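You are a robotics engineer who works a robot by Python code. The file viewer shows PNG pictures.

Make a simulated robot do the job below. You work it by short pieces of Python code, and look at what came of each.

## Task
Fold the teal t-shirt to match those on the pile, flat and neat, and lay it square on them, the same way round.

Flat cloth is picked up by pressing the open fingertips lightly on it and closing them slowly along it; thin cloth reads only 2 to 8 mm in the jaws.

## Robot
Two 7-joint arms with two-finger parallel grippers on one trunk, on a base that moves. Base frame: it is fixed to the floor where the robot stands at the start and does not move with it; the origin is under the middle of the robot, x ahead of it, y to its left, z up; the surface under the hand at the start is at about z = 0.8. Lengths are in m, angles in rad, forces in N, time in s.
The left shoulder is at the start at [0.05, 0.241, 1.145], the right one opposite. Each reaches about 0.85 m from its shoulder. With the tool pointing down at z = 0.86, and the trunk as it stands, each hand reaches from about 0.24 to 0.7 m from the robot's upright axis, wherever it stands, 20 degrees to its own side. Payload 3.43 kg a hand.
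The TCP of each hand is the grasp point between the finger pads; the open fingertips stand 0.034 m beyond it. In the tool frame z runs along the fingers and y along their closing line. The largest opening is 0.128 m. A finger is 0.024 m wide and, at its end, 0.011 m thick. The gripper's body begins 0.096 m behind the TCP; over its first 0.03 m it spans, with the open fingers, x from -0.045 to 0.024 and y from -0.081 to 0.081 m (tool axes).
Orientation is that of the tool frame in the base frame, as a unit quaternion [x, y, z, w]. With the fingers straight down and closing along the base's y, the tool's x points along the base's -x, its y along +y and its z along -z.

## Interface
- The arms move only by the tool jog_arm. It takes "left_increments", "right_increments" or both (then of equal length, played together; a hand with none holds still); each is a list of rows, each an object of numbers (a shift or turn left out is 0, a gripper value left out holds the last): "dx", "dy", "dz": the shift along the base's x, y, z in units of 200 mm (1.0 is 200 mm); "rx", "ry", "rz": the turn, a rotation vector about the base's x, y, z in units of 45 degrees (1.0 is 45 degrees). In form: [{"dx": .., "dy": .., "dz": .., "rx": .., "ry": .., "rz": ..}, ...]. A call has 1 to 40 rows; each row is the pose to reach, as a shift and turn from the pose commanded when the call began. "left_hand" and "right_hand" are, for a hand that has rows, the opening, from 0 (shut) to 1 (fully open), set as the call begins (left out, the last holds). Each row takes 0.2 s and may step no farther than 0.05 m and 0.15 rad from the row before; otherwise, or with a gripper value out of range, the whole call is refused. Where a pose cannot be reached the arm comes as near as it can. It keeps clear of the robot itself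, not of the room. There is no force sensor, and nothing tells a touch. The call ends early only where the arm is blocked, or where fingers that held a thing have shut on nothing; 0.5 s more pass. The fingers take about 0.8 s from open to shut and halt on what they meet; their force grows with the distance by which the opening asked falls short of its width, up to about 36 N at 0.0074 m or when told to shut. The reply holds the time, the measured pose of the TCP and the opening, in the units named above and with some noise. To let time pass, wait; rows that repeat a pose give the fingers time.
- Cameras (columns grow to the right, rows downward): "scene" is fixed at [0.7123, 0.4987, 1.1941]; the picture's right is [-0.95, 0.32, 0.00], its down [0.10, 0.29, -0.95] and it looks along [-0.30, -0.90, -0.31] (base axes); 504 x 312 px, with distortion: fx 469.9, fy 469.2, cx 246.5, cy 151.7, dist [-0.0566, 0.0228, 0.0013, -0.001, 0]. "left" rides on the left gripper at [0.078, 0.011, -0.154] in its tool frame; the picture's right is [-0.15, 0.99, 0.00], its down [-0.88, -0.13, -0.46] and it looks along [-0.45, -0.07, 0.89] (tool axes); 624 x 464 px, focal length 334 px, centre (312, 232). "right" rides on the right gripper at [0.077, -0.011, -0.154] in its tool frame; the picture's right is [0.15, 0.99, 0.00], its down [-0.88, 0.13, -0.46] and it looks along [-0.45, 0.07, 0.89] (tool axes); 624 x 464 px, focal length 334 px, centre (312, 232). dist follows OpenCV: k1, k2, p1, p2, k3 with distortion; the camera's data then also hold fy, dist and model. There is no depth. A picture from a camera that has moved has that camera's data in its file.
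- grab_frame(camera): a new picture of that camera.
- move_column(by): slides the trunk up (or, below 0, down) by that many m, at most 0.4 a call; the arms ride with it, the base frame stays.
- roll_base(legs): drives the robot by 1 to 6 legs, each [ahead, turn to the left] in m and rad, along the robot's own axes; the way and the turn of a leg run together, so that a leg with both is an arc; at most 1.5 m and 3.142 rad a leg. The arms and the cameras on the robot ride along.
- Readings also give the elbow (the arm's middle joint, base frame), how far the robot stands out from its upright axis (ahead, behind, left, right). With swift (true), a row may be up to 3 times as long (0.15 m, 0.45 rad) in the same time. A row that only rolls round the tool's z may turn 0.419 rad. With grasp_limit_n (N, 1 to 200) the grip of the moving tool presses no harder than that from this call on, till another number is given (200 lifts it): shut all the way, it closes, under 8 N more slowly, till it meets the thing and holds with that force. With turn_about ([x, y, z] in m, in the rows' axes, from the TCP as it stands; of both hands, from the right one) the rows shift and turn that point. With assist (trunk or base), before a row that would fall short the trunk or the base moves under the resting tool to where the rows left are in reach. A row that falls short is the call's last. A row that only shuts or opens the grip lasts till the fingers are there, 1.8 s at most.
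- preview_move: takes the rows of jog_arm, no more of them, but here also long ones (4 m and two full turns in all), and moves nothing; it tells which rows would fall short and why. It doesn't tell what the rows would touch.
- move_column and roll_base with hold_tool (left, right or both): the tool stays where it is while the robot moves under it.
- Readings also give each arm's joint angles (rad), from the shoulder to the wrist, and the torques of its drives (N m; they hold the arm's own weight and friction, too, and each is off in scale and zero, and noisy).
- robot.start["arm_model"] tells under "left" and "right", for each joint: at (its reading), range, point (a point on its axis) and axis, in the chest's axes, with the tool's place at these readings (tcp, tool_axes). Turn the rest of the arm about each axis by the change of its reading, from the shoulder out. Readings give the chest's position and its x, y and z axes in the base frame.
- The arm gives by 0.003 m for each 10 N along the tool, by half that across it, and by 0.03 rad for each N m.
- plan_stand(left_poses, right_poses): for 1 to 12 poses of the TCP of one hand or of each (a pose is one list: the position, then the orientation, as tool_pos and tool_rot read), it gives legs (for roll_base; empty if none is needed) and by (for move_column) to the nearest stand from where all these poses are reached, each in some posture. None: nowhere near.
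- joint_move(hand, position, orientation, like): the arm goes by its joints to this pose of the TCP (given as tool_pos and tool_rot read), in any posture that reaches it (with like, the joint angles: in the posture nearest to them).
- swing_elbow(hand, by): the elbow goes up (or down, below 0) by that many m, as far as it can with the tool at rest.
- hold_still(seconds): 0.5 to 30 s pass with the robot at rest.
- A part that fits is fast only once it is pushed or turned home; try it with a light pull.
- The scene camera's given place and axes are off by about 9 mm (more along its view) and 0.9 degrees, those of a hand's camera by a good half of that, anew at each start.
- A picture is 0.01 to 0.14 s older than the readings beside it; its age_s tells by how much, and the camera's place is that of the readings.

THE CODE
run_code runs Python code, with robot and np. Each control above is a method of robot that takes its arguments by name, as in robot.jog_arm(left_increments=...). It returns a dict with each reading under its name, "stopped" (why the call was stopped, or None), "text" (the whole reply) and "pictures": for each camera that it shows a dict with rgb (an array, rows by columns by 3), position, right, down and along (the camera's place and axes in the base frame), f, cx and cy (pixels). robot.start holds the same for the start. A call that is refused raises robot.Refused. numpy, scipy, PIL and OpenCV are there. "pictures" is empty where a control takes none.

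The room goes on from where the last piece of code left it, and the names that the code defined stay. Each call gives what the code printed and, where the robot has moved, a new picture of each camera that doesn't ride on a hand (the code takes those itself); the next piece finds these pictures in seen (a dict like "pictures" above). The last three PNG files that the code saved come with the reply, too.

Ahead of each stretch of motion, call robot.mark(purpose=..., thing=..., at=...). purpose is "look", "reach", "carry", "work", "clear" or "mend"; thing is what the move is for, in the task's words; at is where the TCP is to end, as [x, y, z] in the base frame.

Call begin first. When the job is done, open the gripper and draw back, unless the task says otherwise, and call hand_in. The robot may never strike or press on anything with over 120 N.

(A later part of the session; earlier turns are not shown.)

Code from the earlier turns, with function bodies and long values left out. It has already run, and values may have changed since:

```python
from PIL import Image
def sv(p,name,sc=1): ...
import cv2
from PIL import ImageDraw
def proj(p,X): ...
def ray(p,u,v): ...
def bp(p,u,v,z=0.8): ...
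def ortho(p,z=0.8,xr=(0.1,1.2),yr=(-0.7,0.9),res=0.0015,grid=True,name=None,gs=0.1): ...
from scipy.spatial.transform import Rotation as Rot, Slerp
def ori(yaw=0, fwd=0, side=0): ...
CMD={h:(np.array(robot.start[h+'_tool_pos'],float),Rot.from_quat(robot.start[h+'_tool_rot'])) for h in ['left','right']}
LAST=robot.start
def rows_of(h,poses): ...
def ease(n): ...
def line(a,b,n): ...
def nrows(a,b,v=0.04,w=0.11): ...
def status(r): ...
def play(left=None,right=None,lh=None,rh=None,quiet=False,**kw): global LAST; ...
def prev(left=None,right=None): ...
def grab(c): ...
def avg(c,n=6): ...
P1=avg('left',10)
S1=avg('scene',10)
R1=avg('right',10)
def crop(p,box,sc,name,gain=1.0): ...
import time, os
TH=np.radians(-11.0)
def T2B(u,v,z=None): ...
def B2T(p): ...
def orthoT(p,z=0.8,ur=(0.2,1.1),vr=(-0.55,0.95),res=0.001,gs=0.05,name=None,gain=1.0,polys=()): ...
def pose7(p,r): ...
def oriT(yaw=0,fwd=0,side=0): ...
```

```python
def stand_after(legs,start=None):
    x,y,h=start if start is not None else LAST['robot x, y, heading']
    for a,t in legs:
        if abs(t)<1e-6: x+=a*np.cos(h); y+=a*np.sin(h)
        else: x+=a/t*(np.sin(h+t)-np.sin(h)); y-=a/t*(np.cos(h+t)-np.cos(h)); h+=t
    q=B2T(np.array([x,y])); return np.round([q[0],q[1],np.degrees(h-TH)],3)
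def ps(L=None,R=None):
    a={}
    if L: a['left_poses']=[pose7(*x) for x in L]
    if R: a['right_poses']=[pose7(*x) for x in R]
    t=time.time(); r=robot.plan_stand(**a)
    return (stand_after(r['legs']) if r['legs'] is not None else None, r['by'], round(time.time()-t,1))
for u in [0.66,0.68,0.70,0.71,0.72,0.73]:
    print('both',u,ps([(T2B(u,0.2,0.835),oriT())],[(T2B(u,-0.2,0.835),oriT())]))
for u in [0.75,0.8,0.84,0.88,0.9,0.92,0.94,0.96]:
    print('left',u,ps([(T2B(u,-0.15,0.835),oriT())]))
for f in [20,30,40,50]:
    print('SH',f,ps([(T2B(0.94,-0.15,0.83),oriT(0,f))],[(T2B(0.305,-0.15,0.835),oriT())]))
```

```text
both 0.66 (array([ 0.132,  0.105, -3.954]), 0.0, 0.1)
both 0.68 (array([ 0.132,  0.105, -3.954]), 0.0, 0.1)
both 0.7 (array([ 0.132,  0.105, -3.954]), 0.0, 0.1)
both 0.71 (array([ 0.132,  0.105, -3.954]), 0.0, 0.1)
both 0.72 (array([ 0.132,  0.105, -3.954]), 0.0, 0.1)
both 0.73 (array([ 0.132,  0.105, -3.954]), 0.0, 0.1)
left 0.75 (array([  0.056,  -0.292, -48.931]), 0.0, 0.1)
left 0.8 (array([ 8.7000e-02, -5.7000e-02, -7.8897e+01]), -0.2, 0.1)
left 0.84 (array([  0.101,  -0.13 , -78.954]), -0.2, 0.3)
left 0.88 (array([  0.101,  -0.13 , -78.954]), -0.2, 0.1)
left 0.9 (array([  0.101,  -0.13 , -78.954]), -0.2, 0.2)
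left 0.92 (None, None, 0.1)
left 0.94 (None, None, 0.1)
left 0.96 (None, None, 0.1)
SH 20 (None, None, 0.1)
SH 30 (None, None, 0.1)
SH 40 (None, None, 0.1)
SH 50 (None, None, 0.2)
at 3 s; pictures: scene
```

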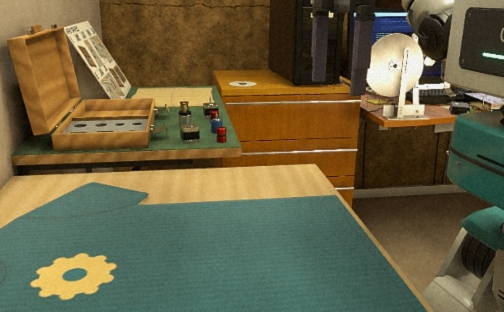

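```python
from scipy.optimize import least_squares
AM={h:{k:np.array(v) for k,v in robot.start['arm_model'][h].items()} for h in ['left','right']}
def rodr(a,t):
    K=np.array([[0,-a[2],a[1]],[a[2],0,-a[0]],[-a[1],a[0],0]]); return np.eye(3)+np.sin(t)*K+(1-np.cos(t))*K@K
for h in AM: AM[h]['axis']=AM[h]['axis']/np.linalg.norm(AM[h]['axis'],axis=1,keepdims=True)
def fk(h,q):
    m=AM[h]; R=np.eye(3); t=np.zeros(3); pts=[]; axs=[]
    for i in range(7):
        p=m['point'][i]; pts.append(R@p+t); axs.append(R@m['axis'][i])
        Ri=rodr(m['axis'][i],q[i]-m['at'][i]); t=t+R@(p-Ri@p); R=R@Ri
    return R@m['tcp']+t, R@m['tool_axes'].T, np.array(pts), np.array(axs)
def ik(h,p,Rm,q0,it=60,marg=0.05):
    q=np.array(q0,float); lo=AM[h]['range'][:,0]+marg; hi=AM[h]['range'][:,1]-marg
    for k in range(it):
        x,R,pts,axs=fk(h,q)
        e=np.r_[p-x,0.3*Rot.from_matrix(Rm@R.T).as_rotvec()]
        if np.linalg.norm(e)<2e-4: break
        J=np.vstack([np.cross(axs,x-pts).T,0.3*axs.T])
        free=np.ones(7)
        for _ in range(3):
            Jf=J*free; dq=Jf.T@np.linalg.solve(Jf@Jf.T+3e-4*np.eye(6),e)
            bad=((q<=lo+1e-6)&(dq<0))|((q>=hi-1e-6)&(dq>0))
            if not bad.any(): break
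            free[bad]=0
        dq*=min(1,0.3/max(1e-9,np.abs(dq).max())); q=np.clip(q+dq,lo,hi)
    return q,np.linalg.norm(e)
def to_chest(p,r,stand,cz=1.1453):
    uA,vA,hd=stand; c=T2B(uA,vA,cz); Rz=Rot.from_euler('z',np.radians(hd)+TH)
    return Rz.inv().apply(np.asarray(p)-c),(Rz.inv()*r).as_matrix()
q=LAST['left_joint angles']; x,R,pts,_=fk('left',q); print(x+LAST['chest position'],LAST['left_tool_pos'],LAST['chest position'])
for h in AM:
    pts=AM[h]['point']; print(np.linalg.norm(np.diff(np.vstack([pts,AM[h]['tcp']]),axis=0),axis=1), np.linalg.norm(pts[3]-pts[1]),np.linalg.norm(pts[5]-pts[3]))
# S and H grasp study
qL=np.array(AM['left']['at']); qR=np.array(AM['right']['at'])
def tip(u,v,z,r): return T2B(u,v,z)-0.034*r.apply([0,0,1])
for stand in [(0.06,-0.06,-45),(0.08,-0.08,-45),(0.08,-0.05,-35),(0.08,-0.15,-35),(0.1,-0.15,-25),(0.08,0.0,-45),(0.1,-0.1,-30),(0.08,-0.2,-30)]:
    out=[]
    for f in [10,20,30,35,40,45,50]:
        r=oriT(0,f); q,e=ik('left',*to_chest(tip(0.945,-0.153,0.8,r),r,stand),qL)
        if e<1e-3 and q[3]>0.45: out=[f,np.round(q,2)]; break
    r=oriT(0,0); q,e=ik('right',*to_chest(tip(0.305,-0.153,0.8,r),r,stand),qR)
    print(stand,out,'| R',np.round(q,2),round(e,4), np.round(to_chest(tip(0.305,-0.153,0.8,r),r,stand)[0],3))
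```

```text
[0.50042221 0.41953121 1.12088541] [0.5005, 0.42, 1.1206] [0.0001, -0.0002, 1.1453]
[0.0644     0.09293288 0.21795807 0.09812365 0.20393729 0.055
 0.18100003] 0.31062298691500606 0.3006686382049182
[0.0644     0.09302656 0.21794892 0.09801536 0.20407925 0.05500009
 0.18100036] 0.3106948502952696 0.30070738268289987
(0.06, -0.06, -45) [30, array([ 1.44,  0.63, -1.83,  0.51, -1.72,  0.92, -2.31])] | R [-1.1   2.52  1.06  2.46 -1.52  0.8  -2.19] 0.2084 [ 0.239  0.107 -0.311]
(0.08, -0.08, -45) [30, array([ 1.49,  0.79, -1.89,  0.83, -1.81,  0.93, -2.13])] | R [-1.1   2.52  1.06  2.46 -1.46  0.8  -2.22] 0.2121 [ 0.211  0.107 -0.311]
(0.08, -0.05, -35) [40, array([ 1.42,  0.39, -1.89,  0.58, -1.99,  0.83, -2.01])] | R [-1.1   2.52  1.01  2.46 -1.54  0.84 -2.03] 0.1591 [ 0.243  0.045 -0.311]
(0.08, -0.15, -35) [30, array([ 1.46,  0.63, -1.83,  0.69, -1.77,  0.91, -2.3 ])] | R [-1.1   2.52  1.08  2.46 -1.4   0.79 -2.07] 0.2319 [ 0.186  0.127 -0.311]
(0.1, -0.15, -25) [35, array([ 1.44,  0.38, -1.84,  0.64, -1.89,  0.85, -2.21])] | R [-1.1   2.52  1.05  2.46 -1.41  0.82 -1.9 ] 0.1995 [ 0.187  0.084 -0.311]
(0.08, 0.0, -45) [35, array([ 1.45,  0.55, -1.88,  0.61, -1.88,  0.91, -2.04])] | R [-1.1   2.52  1.01  2.43 -1.55  0.84 -2.22] 0.1625 [ 0.267  0.051 -0.311]
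(0.1, -0.1, -30) [35, array([ 1.45,  0.41, -1.86,  0.66, -1.91,  0.88, -2.12])] | R [-1.1   2.52  1.03  2.46 -1.46  0.84 -1.98] 0.1749 [ 0.204  0.057 -0.311]
(0.08, -0.2, -30) [30, array([ 1.45,  0.58, -1.8 ,  0.62, -1.73,  0.89, -2.42])] | R [-1.1   2.52  1.12  2.46 -1.6   0.74 -1.73] 0.2561 [ 0.171  0.153 -0.311]
at 3 s; pictures: none, as the robot has not moved
```

```python
rng=np.random.default_rng(0)
def multi(h,p,Rm,n=25):
    sols=[]
    for i in range(n):
        lo,hi=AM[h]['range'].T; q0=lo+(hi-lo)*rng.random(7)
        q,e=ik(h,p,Rm,q0,it=80)
        if e<1e-3: sols.append(q)
    return sols
def show(h,sols,k=6):
    s=sorted(sols,key=lambda q:fk(h,q)[2][3][2])
    for q in s[::max(1,len(s)//k)]: print('   ',np.round(q,2),'elbow',np.round(fk(h,q)[2][3],2))
for stand in [(0.08,-0.08,-45),(0.08,0.0,-45),(0.07,-0.05,-35)]:
    for yaw,f in [(180,0),(180,-20)]:
        r=oriT(yaw,f); pc,Rc=to_chest(tip(0.305,-0.155,0.8,r),r,stand)
        print(stand,yaw,f,np.round(pc,3)); show('right',multi('right',pc,Rc),4)
def virt(p,r,stand):
    # the pose that is, for the robot as it stands now, what (p,r) is from the given stand
    pc,Rc=to_chest(p,r,stand); x,y,h=LAST['robot x, y, heading']; Rz=Rot.from_euler('z',h)
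    return Rz.apply(pc)+np.array([x,y,1.1453]), Rz*Rot.from_matrix(Rc)
for stand in [(0.08,-0.08,-45),(0.08,0.0,-45),(0.07,-0.05,-35)]:
    r=oriT(180,0); t=virt(tip(0.305,-0.155,0.8,r),r,stand)
    print(stand, prev(right=line(CMD['right'],t,24)))
```

```text
(0.08, -0.08, -45) 180 0 [ 0.212  0.106 -0.311]
    [ 0.95 -0.18 -1.47  1.89  1.03 -1.93 -1.99] elbow [ 0.3  -0.17 -0.17]
    [ 0.97 -0.18 -1.48  1.89  1.04 -1.92 -1.98] elbow [ 0.3  -0.17 -0.17]
    [ 1.1  -0.17 -1.55  1.89  1.16 -1.8  -1.92] elbow [ 0.32 -0.17 -0.14]
    [ 1.51 -0.21 -1.78  1.89 -1.69  1.4   1.33] elbow [ 0.35 -0.16 -0.02]
    [ 1.94 -0.35 -2.    1.89 -1.36  0.95  1.31] elbow [ 0.32 -0.12  0.1 ]
(0.08, -0.08, -45) 180 -20 [ 0.204  0.098 -0.313]
    [-0.29 -0.33 -1.12  2.2   2.62  1.95 -0.05] elbow [-0.02 -0.12 -0.28]
    [-0.33 -0.35 -1.11  2.2   2.58  1.92 -0.09] elbow [-0.03 -0.12 -0.27]
    [ 0.75 -0.06 -1.54  2.2  -2.62  1.95  1.12] elbow [ 0.26 -0.2  -0.23]
    [ 1.04 -0.07 -1.68  2.2  -2.4   1.77  1.38] elbow [ 0.31 -0.2  -0.16]
    [ 1.62 -0.21 -1.93  2.2  -2.12  1.29  1.76] elbow [ 0.35 -0.16  0.01]
(0.08, 0.0, -45) 180 0 [ 0.269  0.049 -0.311]
    [ 0.97  0.04 -1.37  1.97 -2.09  1.93  0.99] elbow [ 0.31 -0.23 -0.17]
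    [ 0.98  0.04 -1.37  1.97 -2.08  1.93  0.99] elbow [ 0.31 -0.23 -0.17]
    [ 1.36  0.06 -1.67  1.97 -1.8   1.55  1.14] elbow [ 0.35 -0.24 -0.07]
    [ 1.64  0.   -1.88  1.97 -1.62  1.26  1.18] elbow [ 0.36 -0.22  0.02]
    [ 2.22 -0.31 -2.25  1.97  2.07 -0.61 -2.14] elbow [ 0.29 -0.13  0.16]
    [ 2.27 -0.35 -2.28  1.97 -0.98  0.56  0.94] elbow [ 0.28 -0.12  0.17]
(0.08, 0.0, -45) 180 -20 [ 0.26   0.041 -0.313]
    [ 0.59  0.15 -1.27  2.29  0.47 -1.96 -2.35] elbow [ 0.23 -0.27 -0.25]
    [ 1.1   0.21 -1.62  2.29 -2.35  1.65  1.22] elbow [ 0.32 -0.29 -0.14]
    [ 1.56  0.12 -1.93  2.29 -2.18  1.28  1.52] elbow [ 0.36 -0.26 -0.01]
    [ 1.64  0.09 -1.98  2.29  0.98 -1.21 -1.57] elbow [ 0.36 -0.25  0.01]
(0.07, -0.05, -35) 180 0 [ 0.253  0.049 -0.311]
    [ 0.95  0.03 -1.38  2.01 -2.1   1.95  1.21] elbow [ 0.3  -0.23 -0.18]
    [ 0.97  0.03 -1.4   2.01  1.06 -1.93 -1.92] elbow [ 0.31 -0.23 -0.17]
    [ 1.09  0.04 -1.48  2.01 -1.99  1.82  1.27] elbow [ 0.33 -0.23 -0.14]
    [ 1.28  0.05 -1.62  2.01  1.28 -1.64 -1.8 ] elbow [ 0.35 -0.24 -0.09]
    [ 2.26 -0.35 -2.24  2.01 -1.05  0.57  1.21] elbow [ 0.28 -0.12  0.17]
(0.07, -0.05, -35) 180 -20 [ 0.243  0.042 -0.313]
    [ 0.78  0.13 -1.47  2.31 -2.59  1.95  1.21] elbow [ 0.27 -0.26 -0.22]
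    [ 0.97  0.13 -1.59  2.31 -2.45  1.84  1.38] elbow [ 0.31 -0.26 -0.17]
    [ 1.03  0.13 -1.62  2.31  0.72 -1.8  -1.72] elbow [ 0.31 -0.26 -0.16]
    [ 1.07  0.13 -1.65  2.31  0.75 -1.77 -1.68] elbow [ 0.32 -0.26 -0.15]
    [ 1.32  0.09 -1.8   2.31 -2.27  1.58  1.63] elbow [ 0.35 -0.25 -0.08]
    [ 1.66 -0.02 -1.98  2.31 -2.15  1.28  1.86] elbow [ 0.36 -0.22  0.02]
    [ 2.23 -0.35 -2.2   2.31 -2.1   0.71  2.27] elbow [ 0.28 -0.12  0.17]
(0.08, -0.08, -45) right hand would fall short: row 10, 11, 12, 13, 14, 15, 16, 17, 18, 19, 20, 21, 22, 23, 24 (row 10: joint 1, 2 at its end (1 is at the shoulder); short by 0.011 m and 0.052 rad; another posture of the arm reaches the last pose; with assist the robot looks for a place from which the rows are in reach)
(0.08, 0.0, -45) right hand would fall short: row 12, 13, 14, 15, 16, 17, 18, 19, 20, 21, 22, 23, 24 (row 12: joint 1, 2 at its end (1 is at the shoulder); short by 0.02 m and 0.122 rad; another posture of the arm reaches the last pose; with assist the robot looks for a place from which the rows are in reach)
(0.07, -0.05, -35) right hand would fall short: row 12, 13, 14, 15, 16, 17, 18, 19, 20, 21, 22, 23, 24 (row 12: joint 1, 2 at its end (1 is at the shoulder); short by 0.021 m and 0.14 rad; another posture of the arm reaches the last pose; with assist the robot looks for a place from which the rows are in reach)
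at 3 s; pictures: scene
```

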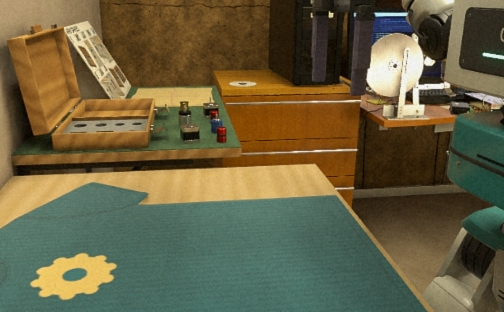

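```python
from collections import defaultdict
res=[]
t0=time.time()
while time.time()-t0<50:
    u=rng.uniform(0.68,0.93); v=rng.uniform(-0.4,0.7); z=rng.choice([0.835,0.95,1.05]); h=rng.choice(['L','R'])
    a=[(T2B(u,v,z),oriT(rng.choice([0,90,180,270]),0))]
    s,by,_=ps(a,None) if h=='L' else ps(None,a)
    if s is not None: res.append((*s,by))
res=np.array(res); print(len(res))
d=defaultdict(list)
for u,v,h,by in res: d[(int(round(h/5)*5),round(by,2))].append((u,v))
for k in sorted(d):
    a=np.array(d[k]); i=np.argsort(-a[:,0])[:1]; print(k,len(a),a[i])
```

```text
296
(-80, np.float64(-0.2)) 23 [[ 0.261 -0.558]]
(-80, np.float64(-0.1)) 2 [[0.044 0.164]]
(-80, np.float64(0.0)) 18 [[0.058 0.09 ]]
(-50, np.float64(-0.1)) 1 [[0.058 0.09 ]]
(-50, np.float64(0.0)) 44 [[0.058 0.09 ]]
(-20, np.float64(0.0)) 33 [[ 0.29  -0.705]]
(-5, np.float64(0.0)) 26 [[ 0.29  -0.705]]
(10, np.float64(0.0)) 6 [[ 0.29  -0.705]]
(25, np.float64(0.0)) 23 [[ 0.087 -0.057]]
(70, np.float64(-0.2)) 11 [[ 0.087 -0.057]]
(70, np.float64(-0.1)) 5 [[ 0.275 -0.632]]
(70, np.float64(0.0)) 62 [[ 0.187 -0.572]]
(100, np.float64(-0.2)) 1 [[ 0.116 -0.204]]
(100, np.float64(-0.1)) 12 [[ 0.275 -0.632]]
(100, np.float64(0.0)) 29 [[0.058 0.09 ]]
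at 3 s; pictures: scene
```

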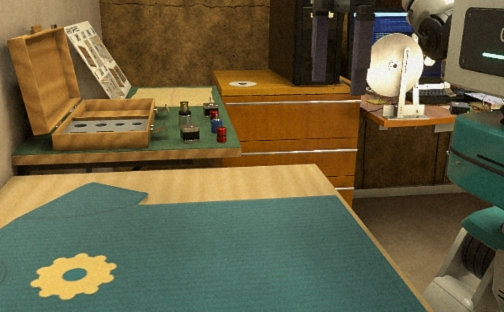

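```python
c=sorted({(round(u,3),round(v,3)) for u,v,h,by in res if u>0.03 and -0.4<v<0.9}); print(c)
def from_chest(pc,Rc,stand,cz=1.1453):
    uA,vA,hd=stand; Rz=Rot.from_euler('z',np.radians(hd)+TH)
    return Rz.apply(pc)+T2B(uA,vA,cz), Rz*Rc
for (u,v) in [(0.087,-0.057),(0.101,-0.13),(0.116,-0.204),(0.132,0.105)]:
    for hd in [-64,-49,-34,-19,-4,11,26,41,56,71]:
        st=(u,v,hd)
        L=[from_chest(np.array([0.64,0.24,-0.22]),ori(90),st),from_chest(np.array([0.40,-0.22,-0.22]),ori(90),st)]
        R=[from_chest(np.array([0.64,-0.24,-0.22]),ori(-90),st),from_chest(np.array([0.40,0.22,-0.22]),ori(-90),st)]
        s,by,_=ps(L,R); print(st,'->',s,by)
```

```text
[(np.float64(0.042), np.float64(-0.218)), (np.float64(0.044), np.float64(0.164)), (np.float64(0.056), np.float64(-0.292)), (np.float64(0.058), np.float64(0.09)), (np.float64(0.073), np.float64(0.017)), (np.float64(0.087), np.float64(-0.057)), (np.float64(0.101), np.float64(-0.13)), (np.float64(0.116), np.float64(-0.204)), (np.float64(0.132), np.float64(0.105)), (np.float64(0.144), np.float64(-0.351))]
(0.087, -0.057, -64) -> None None
(0.087, -0.057, -49) -> None None
(0.087, -0.057, -34) -> None None
(0.087, -0.057, -19) -> None None
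(0.087, -0.057, -4) -> None None
(0.087, -0.057, 11) -> None None
(0.087, -0.057, 26) -> None None
(0.087, -0.057, 41) -> None None
(0.087, -0.057, 56) -> None None
(0.087, -0.057, 71) -> None None
(0.101, -0.13, -64) -> None None
(0.101, -0.13, -49) -> None None
(0.101, -0.13, -34) -> None None
(0.101, -0.13, -19) -> None None
(0.101, -0.13, -4) -> None None
(0.101, -0.13, 11) -> None None
(0.101, -0.13, 26) -> None None
(0.101, -0.13, 41) -> None None
(0.101, -0.13, 56) -> None None
(0.101, -0.13, 71) -> None None
(0.116, -0.204, -64) -> None None
(0.116, -0.204, -49) -> None None
(0.116, -0.204, -34) -> None None
(0.116, -0.204, -19) -> None None
(0.116, -0.204, -4) -> None None
(0.116, -0.204, 11) -> None None
(0.116, -0.204, 26) -> None None
(0.116, -0.204, 41) -> None None
(0.116, -0.204, 56) -> None None
(0.116, -0.204, 71) -> None None
(0.132, 0.105, -64) -> None None
(0.132, 0.105, -49) -> None None
(0.132, 0.105, -34) -> None None
(0.132, 0.105, -19) -> None None
(0.132, 0.105, -4) -> None None
(0.132, 0.105, 11) -> None None
(0.132, 0.105, 26) -> None None
(0.132, 0.105, 41) -> None None
(0.132, 0.105, 56) -> None None
(0.132, 0.105, 71) -> None None
at 3 s; pictures: scene
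```

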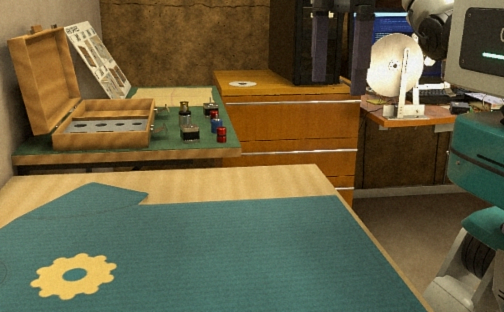

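```python
for (u,v) in [(0.073,0.017),(0.087,-0.057),(0.101,-0.13),(0.116,-0.204),(0.132,0.105)]:
    for hd in [-49,-19,-4,26,41]:
        st=(u,v,hd); o=[]
        for X in [0.58,0.61,0.63]:
            L=[from_chest(np.array([X,0.24,-0.24]),ori(180),st)]
            R=[from_chest(np.array([X,-0.24,-0.24]),ori(180),st)]
            s,by,_=ps(L,R); o.append((None if s is None else [float(x) for x in s],by))
        print(st,'->',o)
```

```text
(0.073, 0.017, -49) -> [([0.056, -0.292, -18.966], 0.0), ([0.028, -0.145, -48.931], 0.0), ([0.071, -0.366, -18.966], 0.0)]
(0.073, 0.017, -19) -> [([0.101, -0.13, -18.966], 0.0), ([0.101, -0.13, -18.966], 0.0), ([0.101, -0.13, -18.966], 0.0)]
(0.073, 0.017, -4) -> [([0.132, 0.105, -3.954], 0.0), ([0.132, 0.105, -3.954], 0.0), ([0.132, 0.105, -3.954], 0.0)]
(0.073, 0.017, 26) -> [([0.058, 0.09, 26.011], 0.0), ([0.058, 0.09, 26.011], 0.0), ([0.058, 0.09, 26.011], 0.0)]
(0.073, 0.017, 41) -> [([0.058, 0.09, 26.011], 0.0), ([0.058, 0.09, 41.023], -0.2), (None, None)]
(0.087, -0.057, -49) -> [([0.071, -0.366, -18.966], 0.0), ([0.042, -0.218, -48.931], 0.0), ([0.085, -0.439, -18.966], 0.0)]
(0.087, -0.057, -19) -> [([0.101, -0.13, -18.966], 0.0), ([0.13, -0.278, -3.897], 0.0), ([0.144, -0.351, -3.954], 0.0)]
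(0.087, -0.057, -4) -> [([0.101, -0.13, -3.954], 0.0), ([0.116, -0.204, -3.954], 0.0), ([0.116, -0.204, -3.954], 0.0)]
(0.087, -0.057, 26) -> [([0.058, 0.09, 26.011], 0.0), ([0.058, 0.09, 26.011], 0.0), ([0.058, 0.09, 26.011], 0.0)]
(0.087, -0.057, 41) -> [([0.058, 0.09, 26.011], 0.0), ([0.058, 0.09, 26.011], 0.0), ([0.058, 0.09, 41.023], -0.2)]
(0.101, -0.13, -49) -> [([0.085, -0.439, -18.966], 0.0), ([0.056, -0.292, -48.931], 0.0), ([0.1, -0.513, -18.966], 0.0)]
(0.101, -0.13, -19) -> [([0.144, -0.351, -3.954], 0.0), ([0.144, -0.351, -3.954], 0.0), ([0.144, -0.351, -3.954], 0.0)]
(0.101, -0.13, -4) -> [([0.116, -0.204, -3.954], 0.0), ([0.13, -0.278, -3.897], 0.0), ([0.13, -0.278, -3.897], 0.0)]
(0.101, -0.13, 26) -> [([0.073, 0.017, 26.069], 0.0), ([0.073, 0.017, 26.069], 0.0), ([0.073, 0.017, 26.069], 0.0)]
(0.101, -0.13, 41) -> [([0.058, 0.09, 26.011], 0.0), ([0.058, 0.09, 26.011], 0.0), ([0.058, 0.09, 26.011], 0.0)]
(0.116, -0.204, -49) -> [([0.1, -0.513, -18.966], 0.0), ([0.128, -0.66, -18.966], 0.0), ([0.128, -0.66, -18.966], 0.0)]
(0.116, -0.204, -19) -> [([0.29, -0.705, -3.954], 0.0), ([0.29, -0.705, -3.954], 0.0), ([0.29, -0.705, -3.954], 0.0)]
(0.116, -0.204, -4) -> [([0.13, -0.278, -3.897], 0.0), ([0.144, -0.351, -3.954], 0.0), ([0.144, -0.351, -3.954], 0.0)]
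(0.116, -0.204, 26) -> [([0.087, -0.057, 26.069], 0.0), ([0.087, -0.057, 26.069], 0.0), ([0.087, -0.057, 26.069], 0.0)]
(0.116, -0.204, 41) -> [([0.058, 0.09, 26.011], 0.0), ([0.058, 0.09, 26.011], 0.0), ([0.058, 0.09, 26.011], 0.0)]
(0.132, 0.105, -49) -> [([0.028, -0.145, -48.931], 0.0), ([0.042, -0.218, -48.931], 0.0), ([0.042, -0.218, -48.931], 0.0)]
(0.132, 0.105, -19) -> [([0.101, -0.13, -18.966], 0.0), ([0.101, -0.13, -18.966], 0.0), ([0.101, -0.13, -18.966], 0.0)]
(0.132, 0.105, -4) -> [([0.132, 0.105, -3.954], 0.0), ([0.132, 0.105, -3.954], 0.0), ([0.132, 0.105, -3.954], 0.0)]
(0.132, 0.105, 26) -> [(None, None), (None, None), (None, None)]
(0.132, 0.105, 41) -> [(None, None), (None, None), (None, None)]
at 3 s; pictures: scene
```

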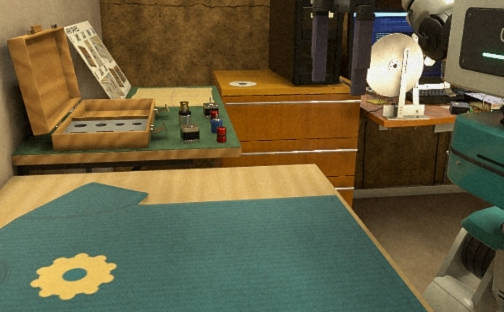

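```python
def sync(r,hands=('left','right')):
    global LAST
    LAST=r
    for h in hands: CMD[h]=(np.array(r[h+'_tool_pos'],float),Rot.from_quat(r[h+'_tool_rot']))
def stand(): return stand_after([])
print(stand_after([[0.061,np.radians(-61)]]))
robot.mark(purpose='reach',thing='the teal t-shirt (its right fold line, at shoulder and hem)',at=[float(x) for x in T2B(0.93,-0.155,0.83)])
r=robot.roll_base(legs=[[0.061,float(np.radians(-61))]]); sync(r); print(r['text']); print(stand())
P2=avg('left',4); R2=avg('right',4)
sv(P2,'l.png',1.5); sv(R2,'r.png',1.5); orthoT(P2,name='a.png',vr=(-0.55,0.45),gain=1.2)
```

```text
[ 5.4000e-02 -1.7000e-02 -4.9943e+01]
time: 6.1
left_tool_pos: [0.6576, -0.2647, 1.1201]
left_tool_rot: [0.507, 0.853, -0.061, 0.106]
left_width: 0.128
left_joint angles: [2.051, 1.11, -1.573, 1.484, -1.485, 1.789, -2.765]
left_joint torques: [9.67, -4.46, 5.32, -1.01, 0.18, -0.41, 0.01]
left_elbow: [0.587, 0.052, 1.217]
right_tool_pos: [0.0071, -0.3987, 1.0887]
right_tool_rot: [0.509, 0.861, 0.0, 0.001]
right_width: 0.128
right_joint angles: [-0.251, 2.354, 0.747, 2.203, -0.752, 1.393, -2.183]
right_joint torques: [5.56, 5.25, 4.9, -4.17, 0.16, 0.07, -0.02]
right_elbow: [-0.288, -0.352, 1.363]
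trunk travel left (down, up): [-0.317, 0.084]
robot x, y, heading: [0.0468, -0.0282, -1.071]
stands out: [0.52, 0.28, 0.57, 0.52]
chest position: [0.0491, -0.0288, 1.1453]
chest axes: [[0.4814, -0.8765, 0.0], [0.8765, 0.4814, -0.0001], [0.0002, 0.0, 1.0]]
[ 5.1000e-02 -1.9000e-02 -5.0364e+01]
at 6 s; pictures: scene, l.png, r.png, a.png
```

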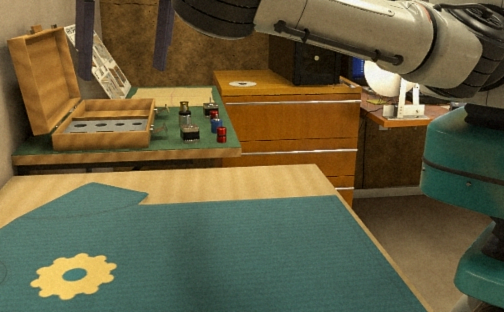

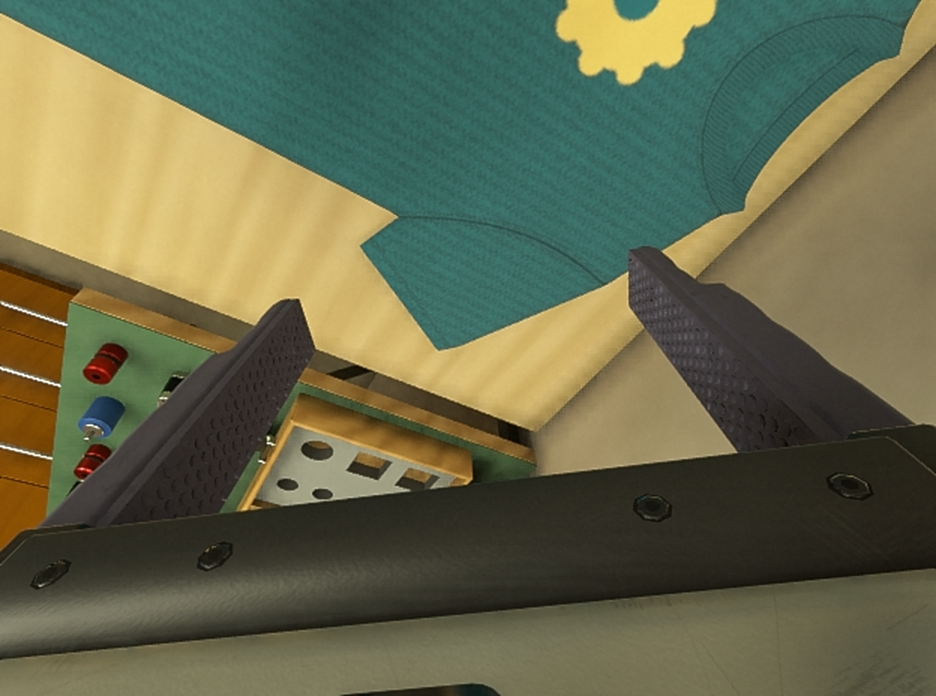

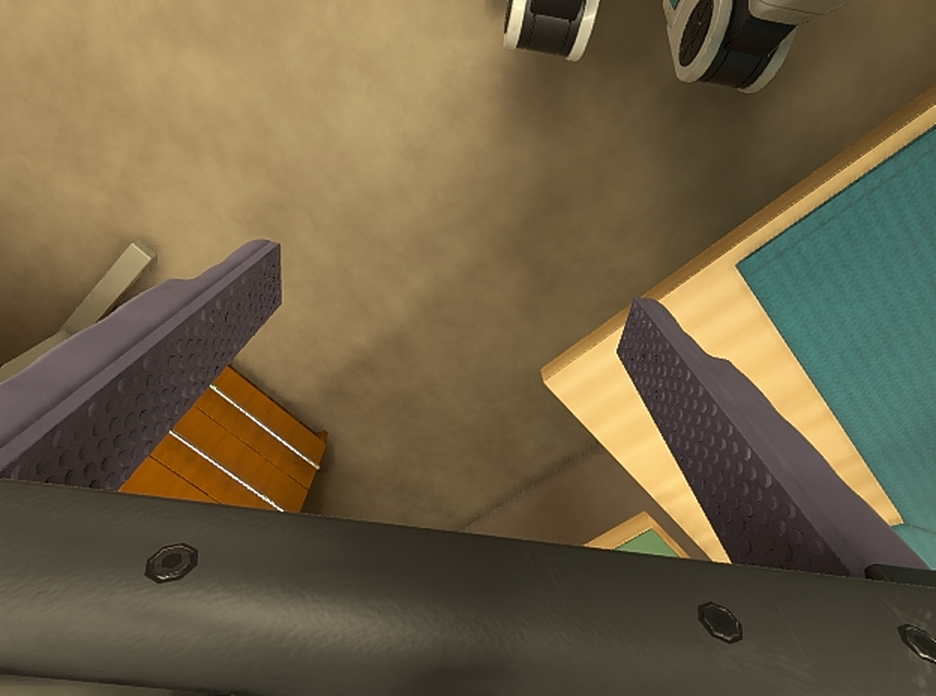

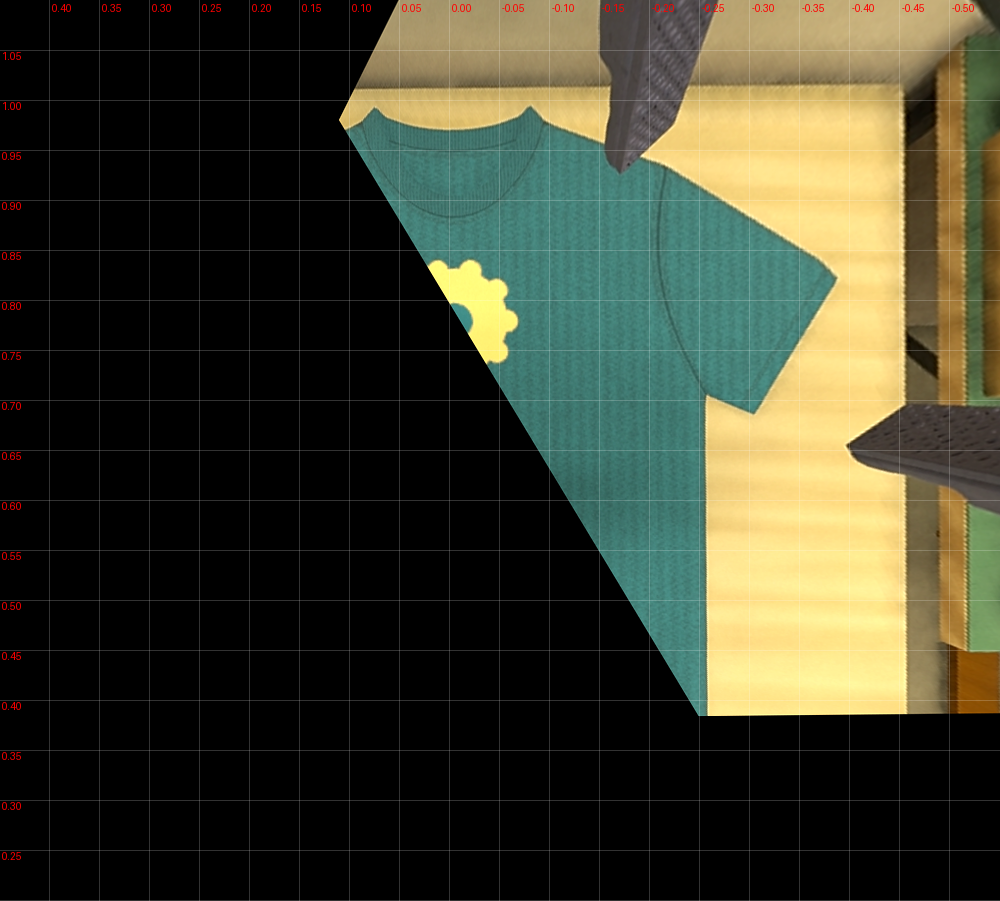

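```python
def stand():
    c=B2T(np.array(LAST['chest position'])); ax=np.array(LAST['chest axes'])
    return np.array([c[0],c[1],np.degrees(np.arctan2(ax[1][0],ax[0][0])-TH)])
print(stand(), LAST['chest axes'])
def stand():
    c=B2T(np.array(LAST['chest position'])); ax=np.array(LAST['chest axes'])
    return np.array([c[0],c[1],np.degrees(np.arctan2(ax[0][1],ax[0][0])-TH)])
print(stand())
st=stand()
rH=oriT(180,0); pH=tip(0.31,-0.153,0.95,rH)
q,e=ik('right',*to_chest(pH,rH,st),[1.5,-0.1,-1.75,1.9,-1.7,1.4,1.2]); print(np.round(q,2),e,np.round(fk('right',q)[2][3],2))
q2,e=ik('right',*to_chest(tip(0.305,-0.153,0.8,rH),rH,st),q); print(np.round(q2,2),e,np.round(fk('right',q2)[2][3],2))
for f in [30,33,36,40]:
    rS=oriT(180,-f); ql,e=ik('left',*to_chest(tip(0.945,-0.15,0.806,rS),rS,st),[1.45,0.55,-1.88,0.61,-1.88,0.91,1.0]); print(f,np.round(ql,2),round(e,4))
```

```text
[ 5.36931938e-02 -1.89021412e-02  7.22230936e+01] [[0.4814, -0.8765, 0.0], [0.8765, 0.4814, -0.0001], [0.0002, 0.0, 1.0]]
[ 5.36931938e-02 -1.89021412e-02 -5.02230936e+01]
[ 1.73 -0.14 -1.45  1.76 -1.39  1.63  1.04] 1.7992649586006333e-05 [ 0.35 -0.18  0.05]
[ 1.51 -0.15 -1.77  1.78 -1.67  1.4   1.07] 1.9103246895277734e-05 [ 0.35 -0.18 -0.02]
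30 [ 1.44  0.67 -1.8   0.48 -1.73  0.95  0.84] 0.0001
33 [ 1.45  0.73 -1.85  0.63 -1.82  0.91  0.98] 0.0001
36 [ 1.47  0.76 -1.9   0.73 -1.9   0.88  1.11] 0.0001
40 [ 1.48  0.8  -1.96  0.84 -2.03  0.85  1.27] 0.0001
at 6 s; pictures: none, as the robot has not moved
```

```python
robot.mark(purpose='reach',thing='the teal t-shirt (hem, on the right fold line)',at=[float(x) for x in tip(0.305,-0.153,0.8,rH)])
r=robot.joint_move(hand='right',position=[float(x) for x in pH],orientation=[float(x) for x in rH.as_quat()],like=[float(x) for x in q])
LAST=r; CMD['right']=(pH,rH); status(r)
R3=avg('right',4); sv(R3,'r.png',1.5); orthoT(R3,name='a.png',vr=(-0.55,0.3),ur=(0.0,0.6),gain=1.2)
rS=oriT(180,-34); pS=tip(0.935,-0.15,0.87,rS)
def arc_rot(a,b,n,sign):
    # like line(), but the yaw turns the given way round (may exceed 180 deg)
    s=ease(n); D=b[1]*a[1].inv(); qq=D.as_quat(); ang=2*np.arctan2(qq[2],qq[3])
    ang=(ang%(2*np.pi)) if sign>0 else -((-ang)%(2*np.pi))
    za=a[1].apply([0,0,1]); zb=b[1].apply([0,0,1])
    def lean(z): 
        ax=np.cross([0,0,-1],z); n_=np.linalg.norm(ax); return ax/n_*np.arctan2(n_,-z[2]) if n_>1e-9 else np.zeros(3)
    la,lb=lean(za),lean(zb)
    ya=Rot.from_rotvec(la).inv()*a[1]; yb=Rot.from_rotvec(lb).inv()*b[1]
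    ang=(yb*ya.inv()).as_rotvec()[2]; ang=(ang%(2*np.pi)) if sign>0 else -((-ang)%(2*np.pi))
    return [(np.asarray(a[0])+(np.asarray(b[0])-np.asarray(a[0]))*t, Rot.from_rotvec(la+(lb-la)*t)*Rot.from_euler('z',ang*t)*ya) for t in s]
pathL=arc_rot(CMD['left'],(pS,rS),36,+1)
print(max((b[1]*a[1].inv()).magnitude() for a,b in zip(pathL,pathL[1:])))
print(prev(left=pathL))
```

```text
Traceback (most recent call last):
  File "code16", line 3, in <module>
    r=robot.joint_move(hand='right',position=[float(x) for x in pH],orientation=[float(x) for x in rH.as_quat()],like=[float(x) for x in q])
Refused: it found no way there; nothing moved
at 6 s; pictures: scene
```

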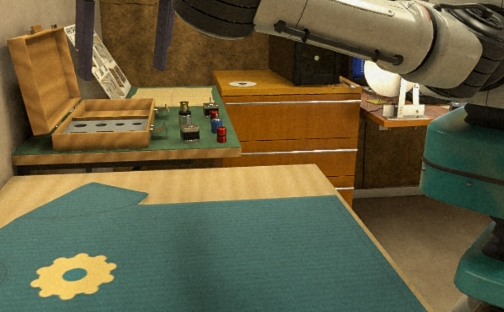

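```python
qR0=np.array(LAST['right_joint angles'])
def dev(h,qa,qb,n=25):
    P=np.array([fk(h,qa+(qb-qa)*t)[0] for t in np.linspace(0,1,n)])
    a,b=P[0],P[-1]; d=b-a; t=np.clip((P-a)@d/(d@d+1e-9),0,1)
    return np.linalg.norm(P-(a+t[:,None]*d),axis=1).max(), min(a[2],b[2])-P[:,2].min()
out=[]
for pc in [(0.28,0.09,-0.16),(0.32,0.0,-0.14),(0.35,-0.1,-0.14),(0.38,-0.2,-0.14),(0.38,-0.2,-0.22),(0.35,-0.3,-0.2),(0.35,-0.3,-0.1),(0.45,-0.25,-0.14)]:
    best=None
    for yaw in [60,120,180,230]:
        for q in multi('right',np.array(pc),ori(yaw).as_matrix(),14):
            if q[1]<1.5 and q[0]>0.3 and q[4]<0 and q[5]>0 and q[2]<0:
                d=dev('right',qR0,q)
                if best is None or d[0]<best[0][0]: best=(np.round(d,3),yaw,np.round(q,2))
    print(pc,best)
```

```text
(0.28, 0.09, -0.16) (array([0.092, 0.   ]), 230, array([ 1.85, -0.06, -1.54,  1.8 , -1.3 ,  1.52,  0.99]))
(0.32, 0.0, -0.14) (array([0.084, 0.   ]), 180, array([ 1.98,  0.25, -1.63,  1.95, -1.19,  1.47,  1.67]))
(0.35, -0.1, -0.14) (array([0.077, 0.   ]), 230, array([ 2.36,  0.48, -2.09,  2.07, -0.98,  1.2 ,  0.42]))
(0.38, -0.2, -0.14) (array([0.093, 0.006]), 180, array([ 2.58,  0.63, -2.47,  2.07, -0.92,  1.14,  0.93]))
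(0.38, -0.2, -0.22) (array([0.103, 0.   ]), 230, array([ 2.2 ,  0.77, -2.26,  2.12, -1.29,  1.17,  0.27]))
(0.35, -0.3, -0.2) (array([0.097, 0.001]), 180, array([ 2.5 ,  1.11, -2.52,  2.22, -1.31,  1.3 ,  0.89]))
(0.35, -0.3, -0.1) (array([0.072, 0.01 ]), 230, array([ 2.71,  1.07, -2.42,  2.12, -1.06,  1.52, -0.06]))
(0.45, -0.25, -0.14) (array([0.106, 0.013]), 60, array([ 2.35,  0.75, -2.31,  1.8 , -1.06,  1.33,  2.87]))
at 6 s; pictures: none, as the robot has not moved
```

```python
qH,e=ik('right',*to_chest(pH,rH,st),[1.5,-0.1,-1.75,1.9,-1.7,1.4,1.2])
def trace(h,qa,qb,n=11):
    for t in np.linspace(0,1,n):
        x,R,pts,_=fk(h,qa+(qb-qa)*t); print('%.1f'%t,'elbow',np.round(pts[3],2),'wrist',np.round(pts[5],2),'tcp',np.round(x,2),'z',np.round(R[:,2],2),'cam',np.round(x+R@[0.077,-0.011,-0.154],2))
trace('right',qR0,qH); print(dev('right',qR0,qH))
print(prev(right=line(CMD['right'],(pH,rH),30)))
```

```text
0.0 elbow [ 0.12 -0.45  0.22] wrist [ 0.3  -0.22  0.18] tcp [ 0.3  -0.21 -0.06] z [ 0.  0. -1.] cam [ 0.23 -0.23  0.1 ]
0.1 elbow [ 0.08 -0.5   0.17] wrist [ 0.3  -0.31  0.19] tcp [ 0.33 -0.27 -0.04] z [ 0.1   0.18 -0.98] cam [ 0.24 -0.26  0.11]
0.2 elbow [ 0.06 -0.54  0.09] wrist [ 0.3  -0.38  0.17] tcp [ 0.34 -0.3  -0.05] z [ 0.16  0.36 -0.92] cam [ 0.26 -0.3   0.11]
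0.3 elbow [ 0.06 -0.55  0.02] wrist [ 0.31 -0.42  0.13] tcp [ 0.36 -0.3  -0.07] z [ 0.17  0.53 -0.83] cam [ 0.3  -0.32  0.09]
0.4 elbow [ 0.1  -0.54 -0.05] wrist [ 0.34 -0.42  0.08] tcp [ 0.37 -0.27 -0.09] z [ 0.12  0.68 -0.73] cam [ 0.34 -0.31  0.08]
0.5 elbow [ 0.16 -0.52 -0.09] wrist [ 0.39 -0.38  0.05] tcp [ 0.39 -0.2  -0.1 ] z [ 0.01  0.76 -0.65] cam [ 0.39 -0.27  0.06]
0.6 elbow [ 0.23 -0.47 -0.11] wrist [ 0.42 -0.3   0.05] tcp [ 0.39 -0.12 -0.1 ] z [-0.14  0.76 -0.63] cam [ 0.43 -0.19  0.05]
0.7 elbow [ 0.29 -0.41 -0.1 ] wrist [ 0.43 -0.19  0.07] tcp [ 0.37 -0.03 -0.1 ] z [-0.27  0.67 -0.69] cam [ 0.44 -0.08  0.05]
0.8 elbow [ 0.34 -0.33 -0.06] wrist [ 0.4  -0.08  0.09] tcp [ 0.33  0.04 -0.1 ] z [-0.31  0.5  -0.81] cam [0.41 0.03 0.05]
0.9 elbow [ 0.36 -0.26 -0.  ] wrist [0.34 0.03 0.1 ] tcp [ 0.29  0.09 -0.13] z [-0.23  0.26 -0.94] cam [0.36 0.12 0.03]
1.0 elbow [ 0.35 -0.18  0.05] wrist [0.27 0.11 0.07] tcp [ 0.27  0.11 -0.16] z [ 0.  0. -1.] cam [ 0.31  0.18 -0.01]
(np.float64(0.09858483577199297), np.float64(0.0))
right hand would fall short: row 13, 14, 15, 16, 17, 18, 19, 20, 21, 22, 23, 24, 25, 26, 27, 28, 29, 30 (row 13: joint 2 at its end (1 is at the shoulder); short by 0.015 m and 0.087 rad; another posture of the arm reaches the last pose; with assist the robot looks for a place from which the rows are in reach)
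at 6 s; pictures: scene
```

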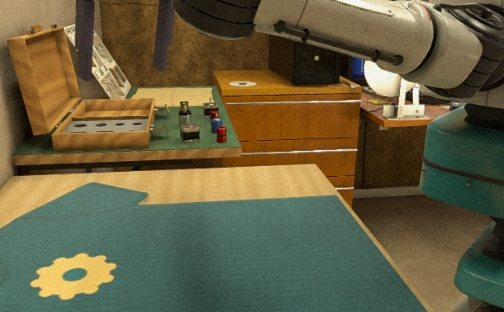

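```python
def tryjm(h,p,r_,q):
    global LAST
    try:
        r=robot.joint_move(hand=h,position=[float(x) for x in p],orientation=[float(x) for x in r_.as_quat()],like=[float(x) for x in q])
        LAST=r; CMD[h]=(np.array(p),r_); status(r); return True
    except robot.Refused as e:
        print('refused',np.round(q,2),e); return False
cands=[]
for seed in [[1.85,-0.1,-1.54,1.8,-1.3,1.52,0.99],[1.4,-0.1,-1.3,1.76,-1.6,1.85,1.0]]:
    q,e=ik('right',*to_chest(pH,rH,st),seed); cands.append((pH,rH,q))
for pc in [(0.30,0.05,-0.15),(0.33,-0.02,-0.14),(0.35,-0.1,-0.12)]:
    p,_=from_chest(np.array(pc),ori(),st)
    q,e=ik('right',*to_chest(p,rH,st),[1.8,0.25,-1.5,1.95,-1.3,1.6,0.9]); cands.append((p,rH,q))
for c in cands:
    if tryjm('right',*c): break
```

```text
refused [ 1.85 -0.13 -1.54  1.76 -1.3   1.52  1.01] it found no way there; nothing moved
refused [ 1.49 -0.2  -1.28  1.76 -1.6   1.89  1.06] it found no way there; nothing moved
refused [ 1.81  0.08 -1.5   1.88 -1.31  1.59  0.93] it found no way there; nothing moved
refused [ 1.81  0.32 -1.48  1.98 -1.3   1.63  0.8 ] it found no way there; nothing moved
refused [ 1.82  0.58 -1.45  2.05 -1.26  1.7   0.63] it found no way there; nothing moved
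at 6 s; pictures: scene
```

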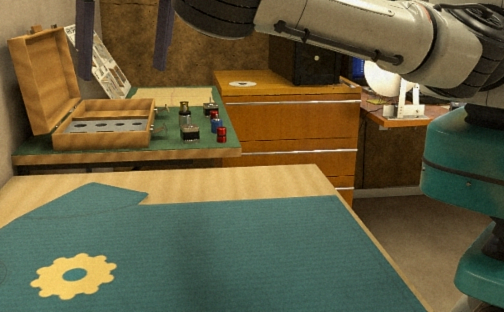

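```python
def fkw(h,q,st=None):
    x,R,_,_=fk(h,q); return from_chest(x,Rot.from_matrix(R),stand() if st is None else st,LAST['chest position'][2])
for t in [0.9,0.8,0.7,0.6,0.5,0.4,0.33]:
    qq=qR0+(qH-qR0)*t; p,r_=fkw('right',qq)
    print(t,end=' ')
    if tryjm('right',p,r_,qq): break
```

```text
0.9 refused [ 1.54  0.11 -1.23  1.8  -1.33  1.61  0.72] it found no way there; nothing moved
0.8 refused [ 1.34  0.36 -1.01  1.85 -1.27  1.59  0.39] it found no way there; nothing moved
0.7 t 9.9 stopped None
left [ 0.6573 -0.2652  1.1201] err [-0.0003 -0.0005  0.    ] rot err 0.000 w 0.128 q [2.049, 1.112, -1.573, 1.485, -1.485, 1.787, -2.763]
right [ 0.1968 -0.3676  1.0478] err [-0.      0.0003 -0.0001] rot err 0.004 w 0.128 q [1.225, 0.668, -0.915, 1.894, -1.136, 1.47, 0.037]
at 10 s; pictures: scene
```

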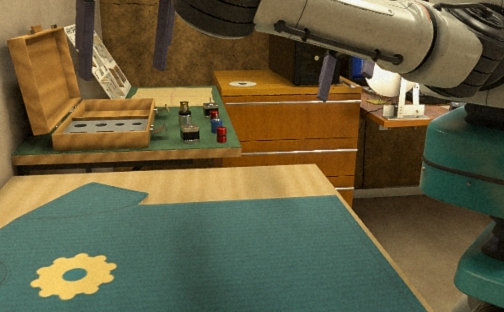

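```python
def lean(z):
    ax=np.cross([0,0,-1],z); n_=np.linalg.norm(ax); return ax/n_*np.arctan2(n_,-z[2]) if n_>1e-9 else np.zeros(3)
def arc_rot(a,b,n,sign=0,s=None):
    s=ease(n) if s is None else s
    la,lb=lean(a[1].apply([0,0,1])),lean(b[1].apply([0,0,1]))
    ya=Rot.from_rotvec(la).inv()*a[1]; yb=Rot.from_rotvec(lb).inv()*b[1]
    ang=(yb*ya.inv()).as_rotvec()[2]
    if sign>0: ang=ang%(2*np.pi)
    if sign<0: ang=-((-ang)%(2*np.pi))
    return [(np.asarray(a[0])+(np.asarray(b[0])-np.asarray(a[0]))*t, Rot.from_rotvec(la+(lb-la)*t)*Rot.from_euler('z',ang*t)*ya) for t in s]
def steps(h,path):
    pp=[CMD[h]]+list(path)
    return round(max(np.linalg.norm(b[0]-a[0]) for a,b in zip(pp,pp[1:])),3), round(max((b[1]*a[1].inv()).magnitude() for a,b in zip(pp,pp[1:])),3)
rS=oriT(180,-34); pS=tip(0.925,-0.15,0.87,rS)
rH=oriT(180,0); pH=tip(0.31,-0.152,0.90,rH)
N=38
pathL=arc_rot(CMD['left'],(pS,rS),N,+1)
pathR=line(CMD['right'],(pH,rH),24); pathR+= [pathR[-1]]*(N-24)
print(steps('left',pathL),steps('right',pathR))
print(prev(left=pathL,right=pathR))
def sim(h,path,st=None,q0=None,every=4,cz=None):
    q=np.array(LAST[h+'_joint angles']) if q0 is None else np.array(q0); st=stand() if st is None else st
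    cz=LAST['chest position'][2] if cz is None else cz
    for i,(p,r_) in enumerate(path):
        q,e=ik(h,*to_chest(p,r_,st,cz),q)
        if i%every==0 or i==len(path)-1 or e>1e-3:
            pts=fk(h,q)[2]; print(h[0],i,np.round(q,2),'e %.3f'%e,'elb',np.round(pts[3],2),'wr',np.round(pts[5],2))
    return q
sim('left',pathL); sim('right',pathR,every=6)
```

```text
(np.float64(0.01), 0.131) (np.float64(0.011), 0.045)
left hand would fall short: row 29 (row 29: joint 7 at its end (1 is at the shoulder); short by 0.005 m and 3.351 rad; another posture of the arm reaches the last pose; with assist the robot looks for a place from which the rows are in reach)
l 0 [ 2.05  1.11 -1.58  1.48 -1.49  1.78 -2.71] e 0.000 elb [0.19 0.51 0.07] wr [0.44 0.42 0.2 ]
l 4 [ 2.02  1.12 -1.6   1.48 -1.54  1.73 -2.43] e 0.000 elb [0.19 0.51 0.07] wr [0.45 0.42 0.18]
l 8 [ 1.98  1.11 -1.63  1.46 -1.6   1.67 -2.06] e 0.000 elb [0.19 0.51 0.06] wr [0.46 0.43 0.16]
l 12 [ 1.93  1.11 -1.66  1.43 -1.67  1.59 -1.61] e 0.000 elb [0.2  0.51 0.05] wr [0.48 0.43 0.13]
l 16 [ 1.87  1.09 -1.68  1.38 -1.74  1.51 -1.12] e 0.000 elb [0.2  0.51 0.04] wr [0.49 0.44 0.1 ]
l 20 [ 1.79  1.06 -1.7   1.32 -1.82  1.42 -0.61] e 0.000 elb [0.21 0.5  0.03] wr [0.51 0.45 0.06]
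l 24 [ 1.72  1.02 -1.7   1.24 -1.89  1.33 -0.1 ] e 0.000 elb [0.23 0.5  0.02] wr [0.52 0.45 0.03]
l 28 [ 1.64  0.98 -1.69  1.14 -1.95  1.25  0.36] e 0.000 elb [0.24 0.49 0.01] wr [0.54 0.46 0.  ]
l 32 [ 1.57  0.93 -1.68  1.04 -2.    1.18  0.74] e 0.000 elb [ 0.25  0.48 -0.  ] wr [ 0.55  0.47 -0.03]
l 36 [ 1.52  0.89 -1.66  0.95 -2.04  1.13  1.03] e 0.000 elb [ 0.26  0.47 -0.01] wr [ 0.56  0.47 -0.05]
l 37 [ 1.51  0.88 -1.66  0.93 -2.04  1.12  1.09] e 0.000 elb [ 0.26  0.47 -0.01] wr [ 0.56  0.47 -0.05]
r 0 [ 1.23  0.66 -0.93  1.9  -1.15  1.47  0.06] e 0.000 elb [ 0.29 -0.42 -0.07] wr [ 0.43 -0.19  0.07]
r 6 [ 1.32  0.55 -1.06  2.   -1.32  1.46  0.33] e 0.000 elb [ 0.32 -0.39 -0.06] wr [ 0.39 -0.12  0.07]
r 12 [ 1.44  0.32 -1.25  2.02 -1.5   1.52  0.69] e 0.000 elb [ 0.35 -0.32 -0.03] wr [ 0.34 -0.03  0.06]
r 18 [ 1.53  0.02 -1.41  1.9  -1.57  1.61  0.95] e 0.000 elb [ 0.36 -0.23 -0.01] wr [0.29 0.06 0.04]
r 24 [ 1.55 -0.15 -1.48  1.78 -1.57  1.66  1.06] e 0.000 elb [ 0.35 -0.17 -0.  ] wr [0.27 0.11 0.02]
r 30 [ 1.55 -0.15 -1.48  1.78 -1.57  1.66  1.06] e 0.000 elb [ 0.35 -0.17 -0.  ] wr [0.27 0.11 0.02]
r 36 [ 1.55 -0.15 -1.48  1.78 -1.57  1.66  1.06] e 0.000 elb [ 0.35 -0.17 -0.  ] wr [0.27 0.11 0.02]
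r 37 [ 1.55 -0.15 -1.48  1.78 -1.57  1.66  1.06] e 0.000 elb [ 0.35 -0.17 -0.  ] wr [0.27 0.11 0.02]
at 10 s; pictures: scene
```

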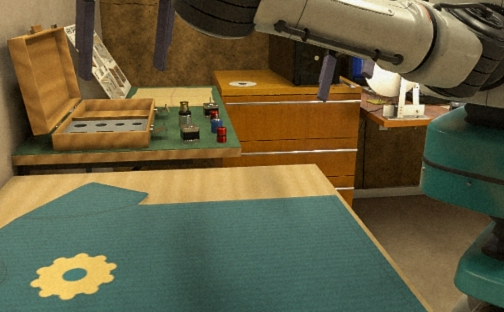

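```python
def rows_of(h,poses):
    p0,r0=CMD[h]; out=[]; last=np.zeros(3)
    for p,r in poses:
        d=(np.asarray(p)-p0)/0.2; rv=(r*r0.inv()).as_rotvec(); m=np.linalg.norm(rv)
        if m>1e-6:
            alt=rv*(1-2*np.pi/m)
            if np.linalg.norm(alt-last)<np.linalg.norm(rv-last): rv=alt
        last=rv; rv=rv/(np.pi/4)
        out.append(dict(dx=float(d[0]),dy=float(d[1]),dz=float(d[2]),rx=float(rv[0]),ry=float(rv[1]),rz=float(rv[2])))
    return out
N=35
pathL=arc_rot(CMD['left'],(pS,rS),N,+1); pathR=line(CMD['right'],(pH,rH),N)
print(steps('left',pathL))
t=prev(left=pathL,right=pathR); print(t)
if t.startswith('every row'):
    robot.mark(purpose='reach',thing='the teal t-shirt (shoulder and hem, on the right fold line)',at=[float(x) for x in tip(0.94,-0.15,0.806,rS)])
    play(left=pathL,right=pathR,lh=0.05/0.128,rh=0.05/0.128)
    P4=avg('left',4); R4=avg('right',4); sv(P4,'l.png',1.5); sv(R4,'r.png',1.5)
```

```text
(np.float64(0.011), 0.143)
every row is in reach
t 17.5 stopped None
left [ 0.8608 -0.3205  0.8982] err [ 0.0001 -0.0004  0.    ] rot err 0.004 w 0.0497 q [1.499, 0.873, -1.639, 0.927, -2.054, 1.121, 1.08]
right [ 0.2754 -0.2089  0.9339] err [ 0.0001 -0.0005 -0.0001] rot err 0.003 w 0.05 q [1.548, -0.152, -1.485, 1.778, -1.573, 1.662, 1.056]
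at 18 s; pictures: scene, l.png, r.png
```

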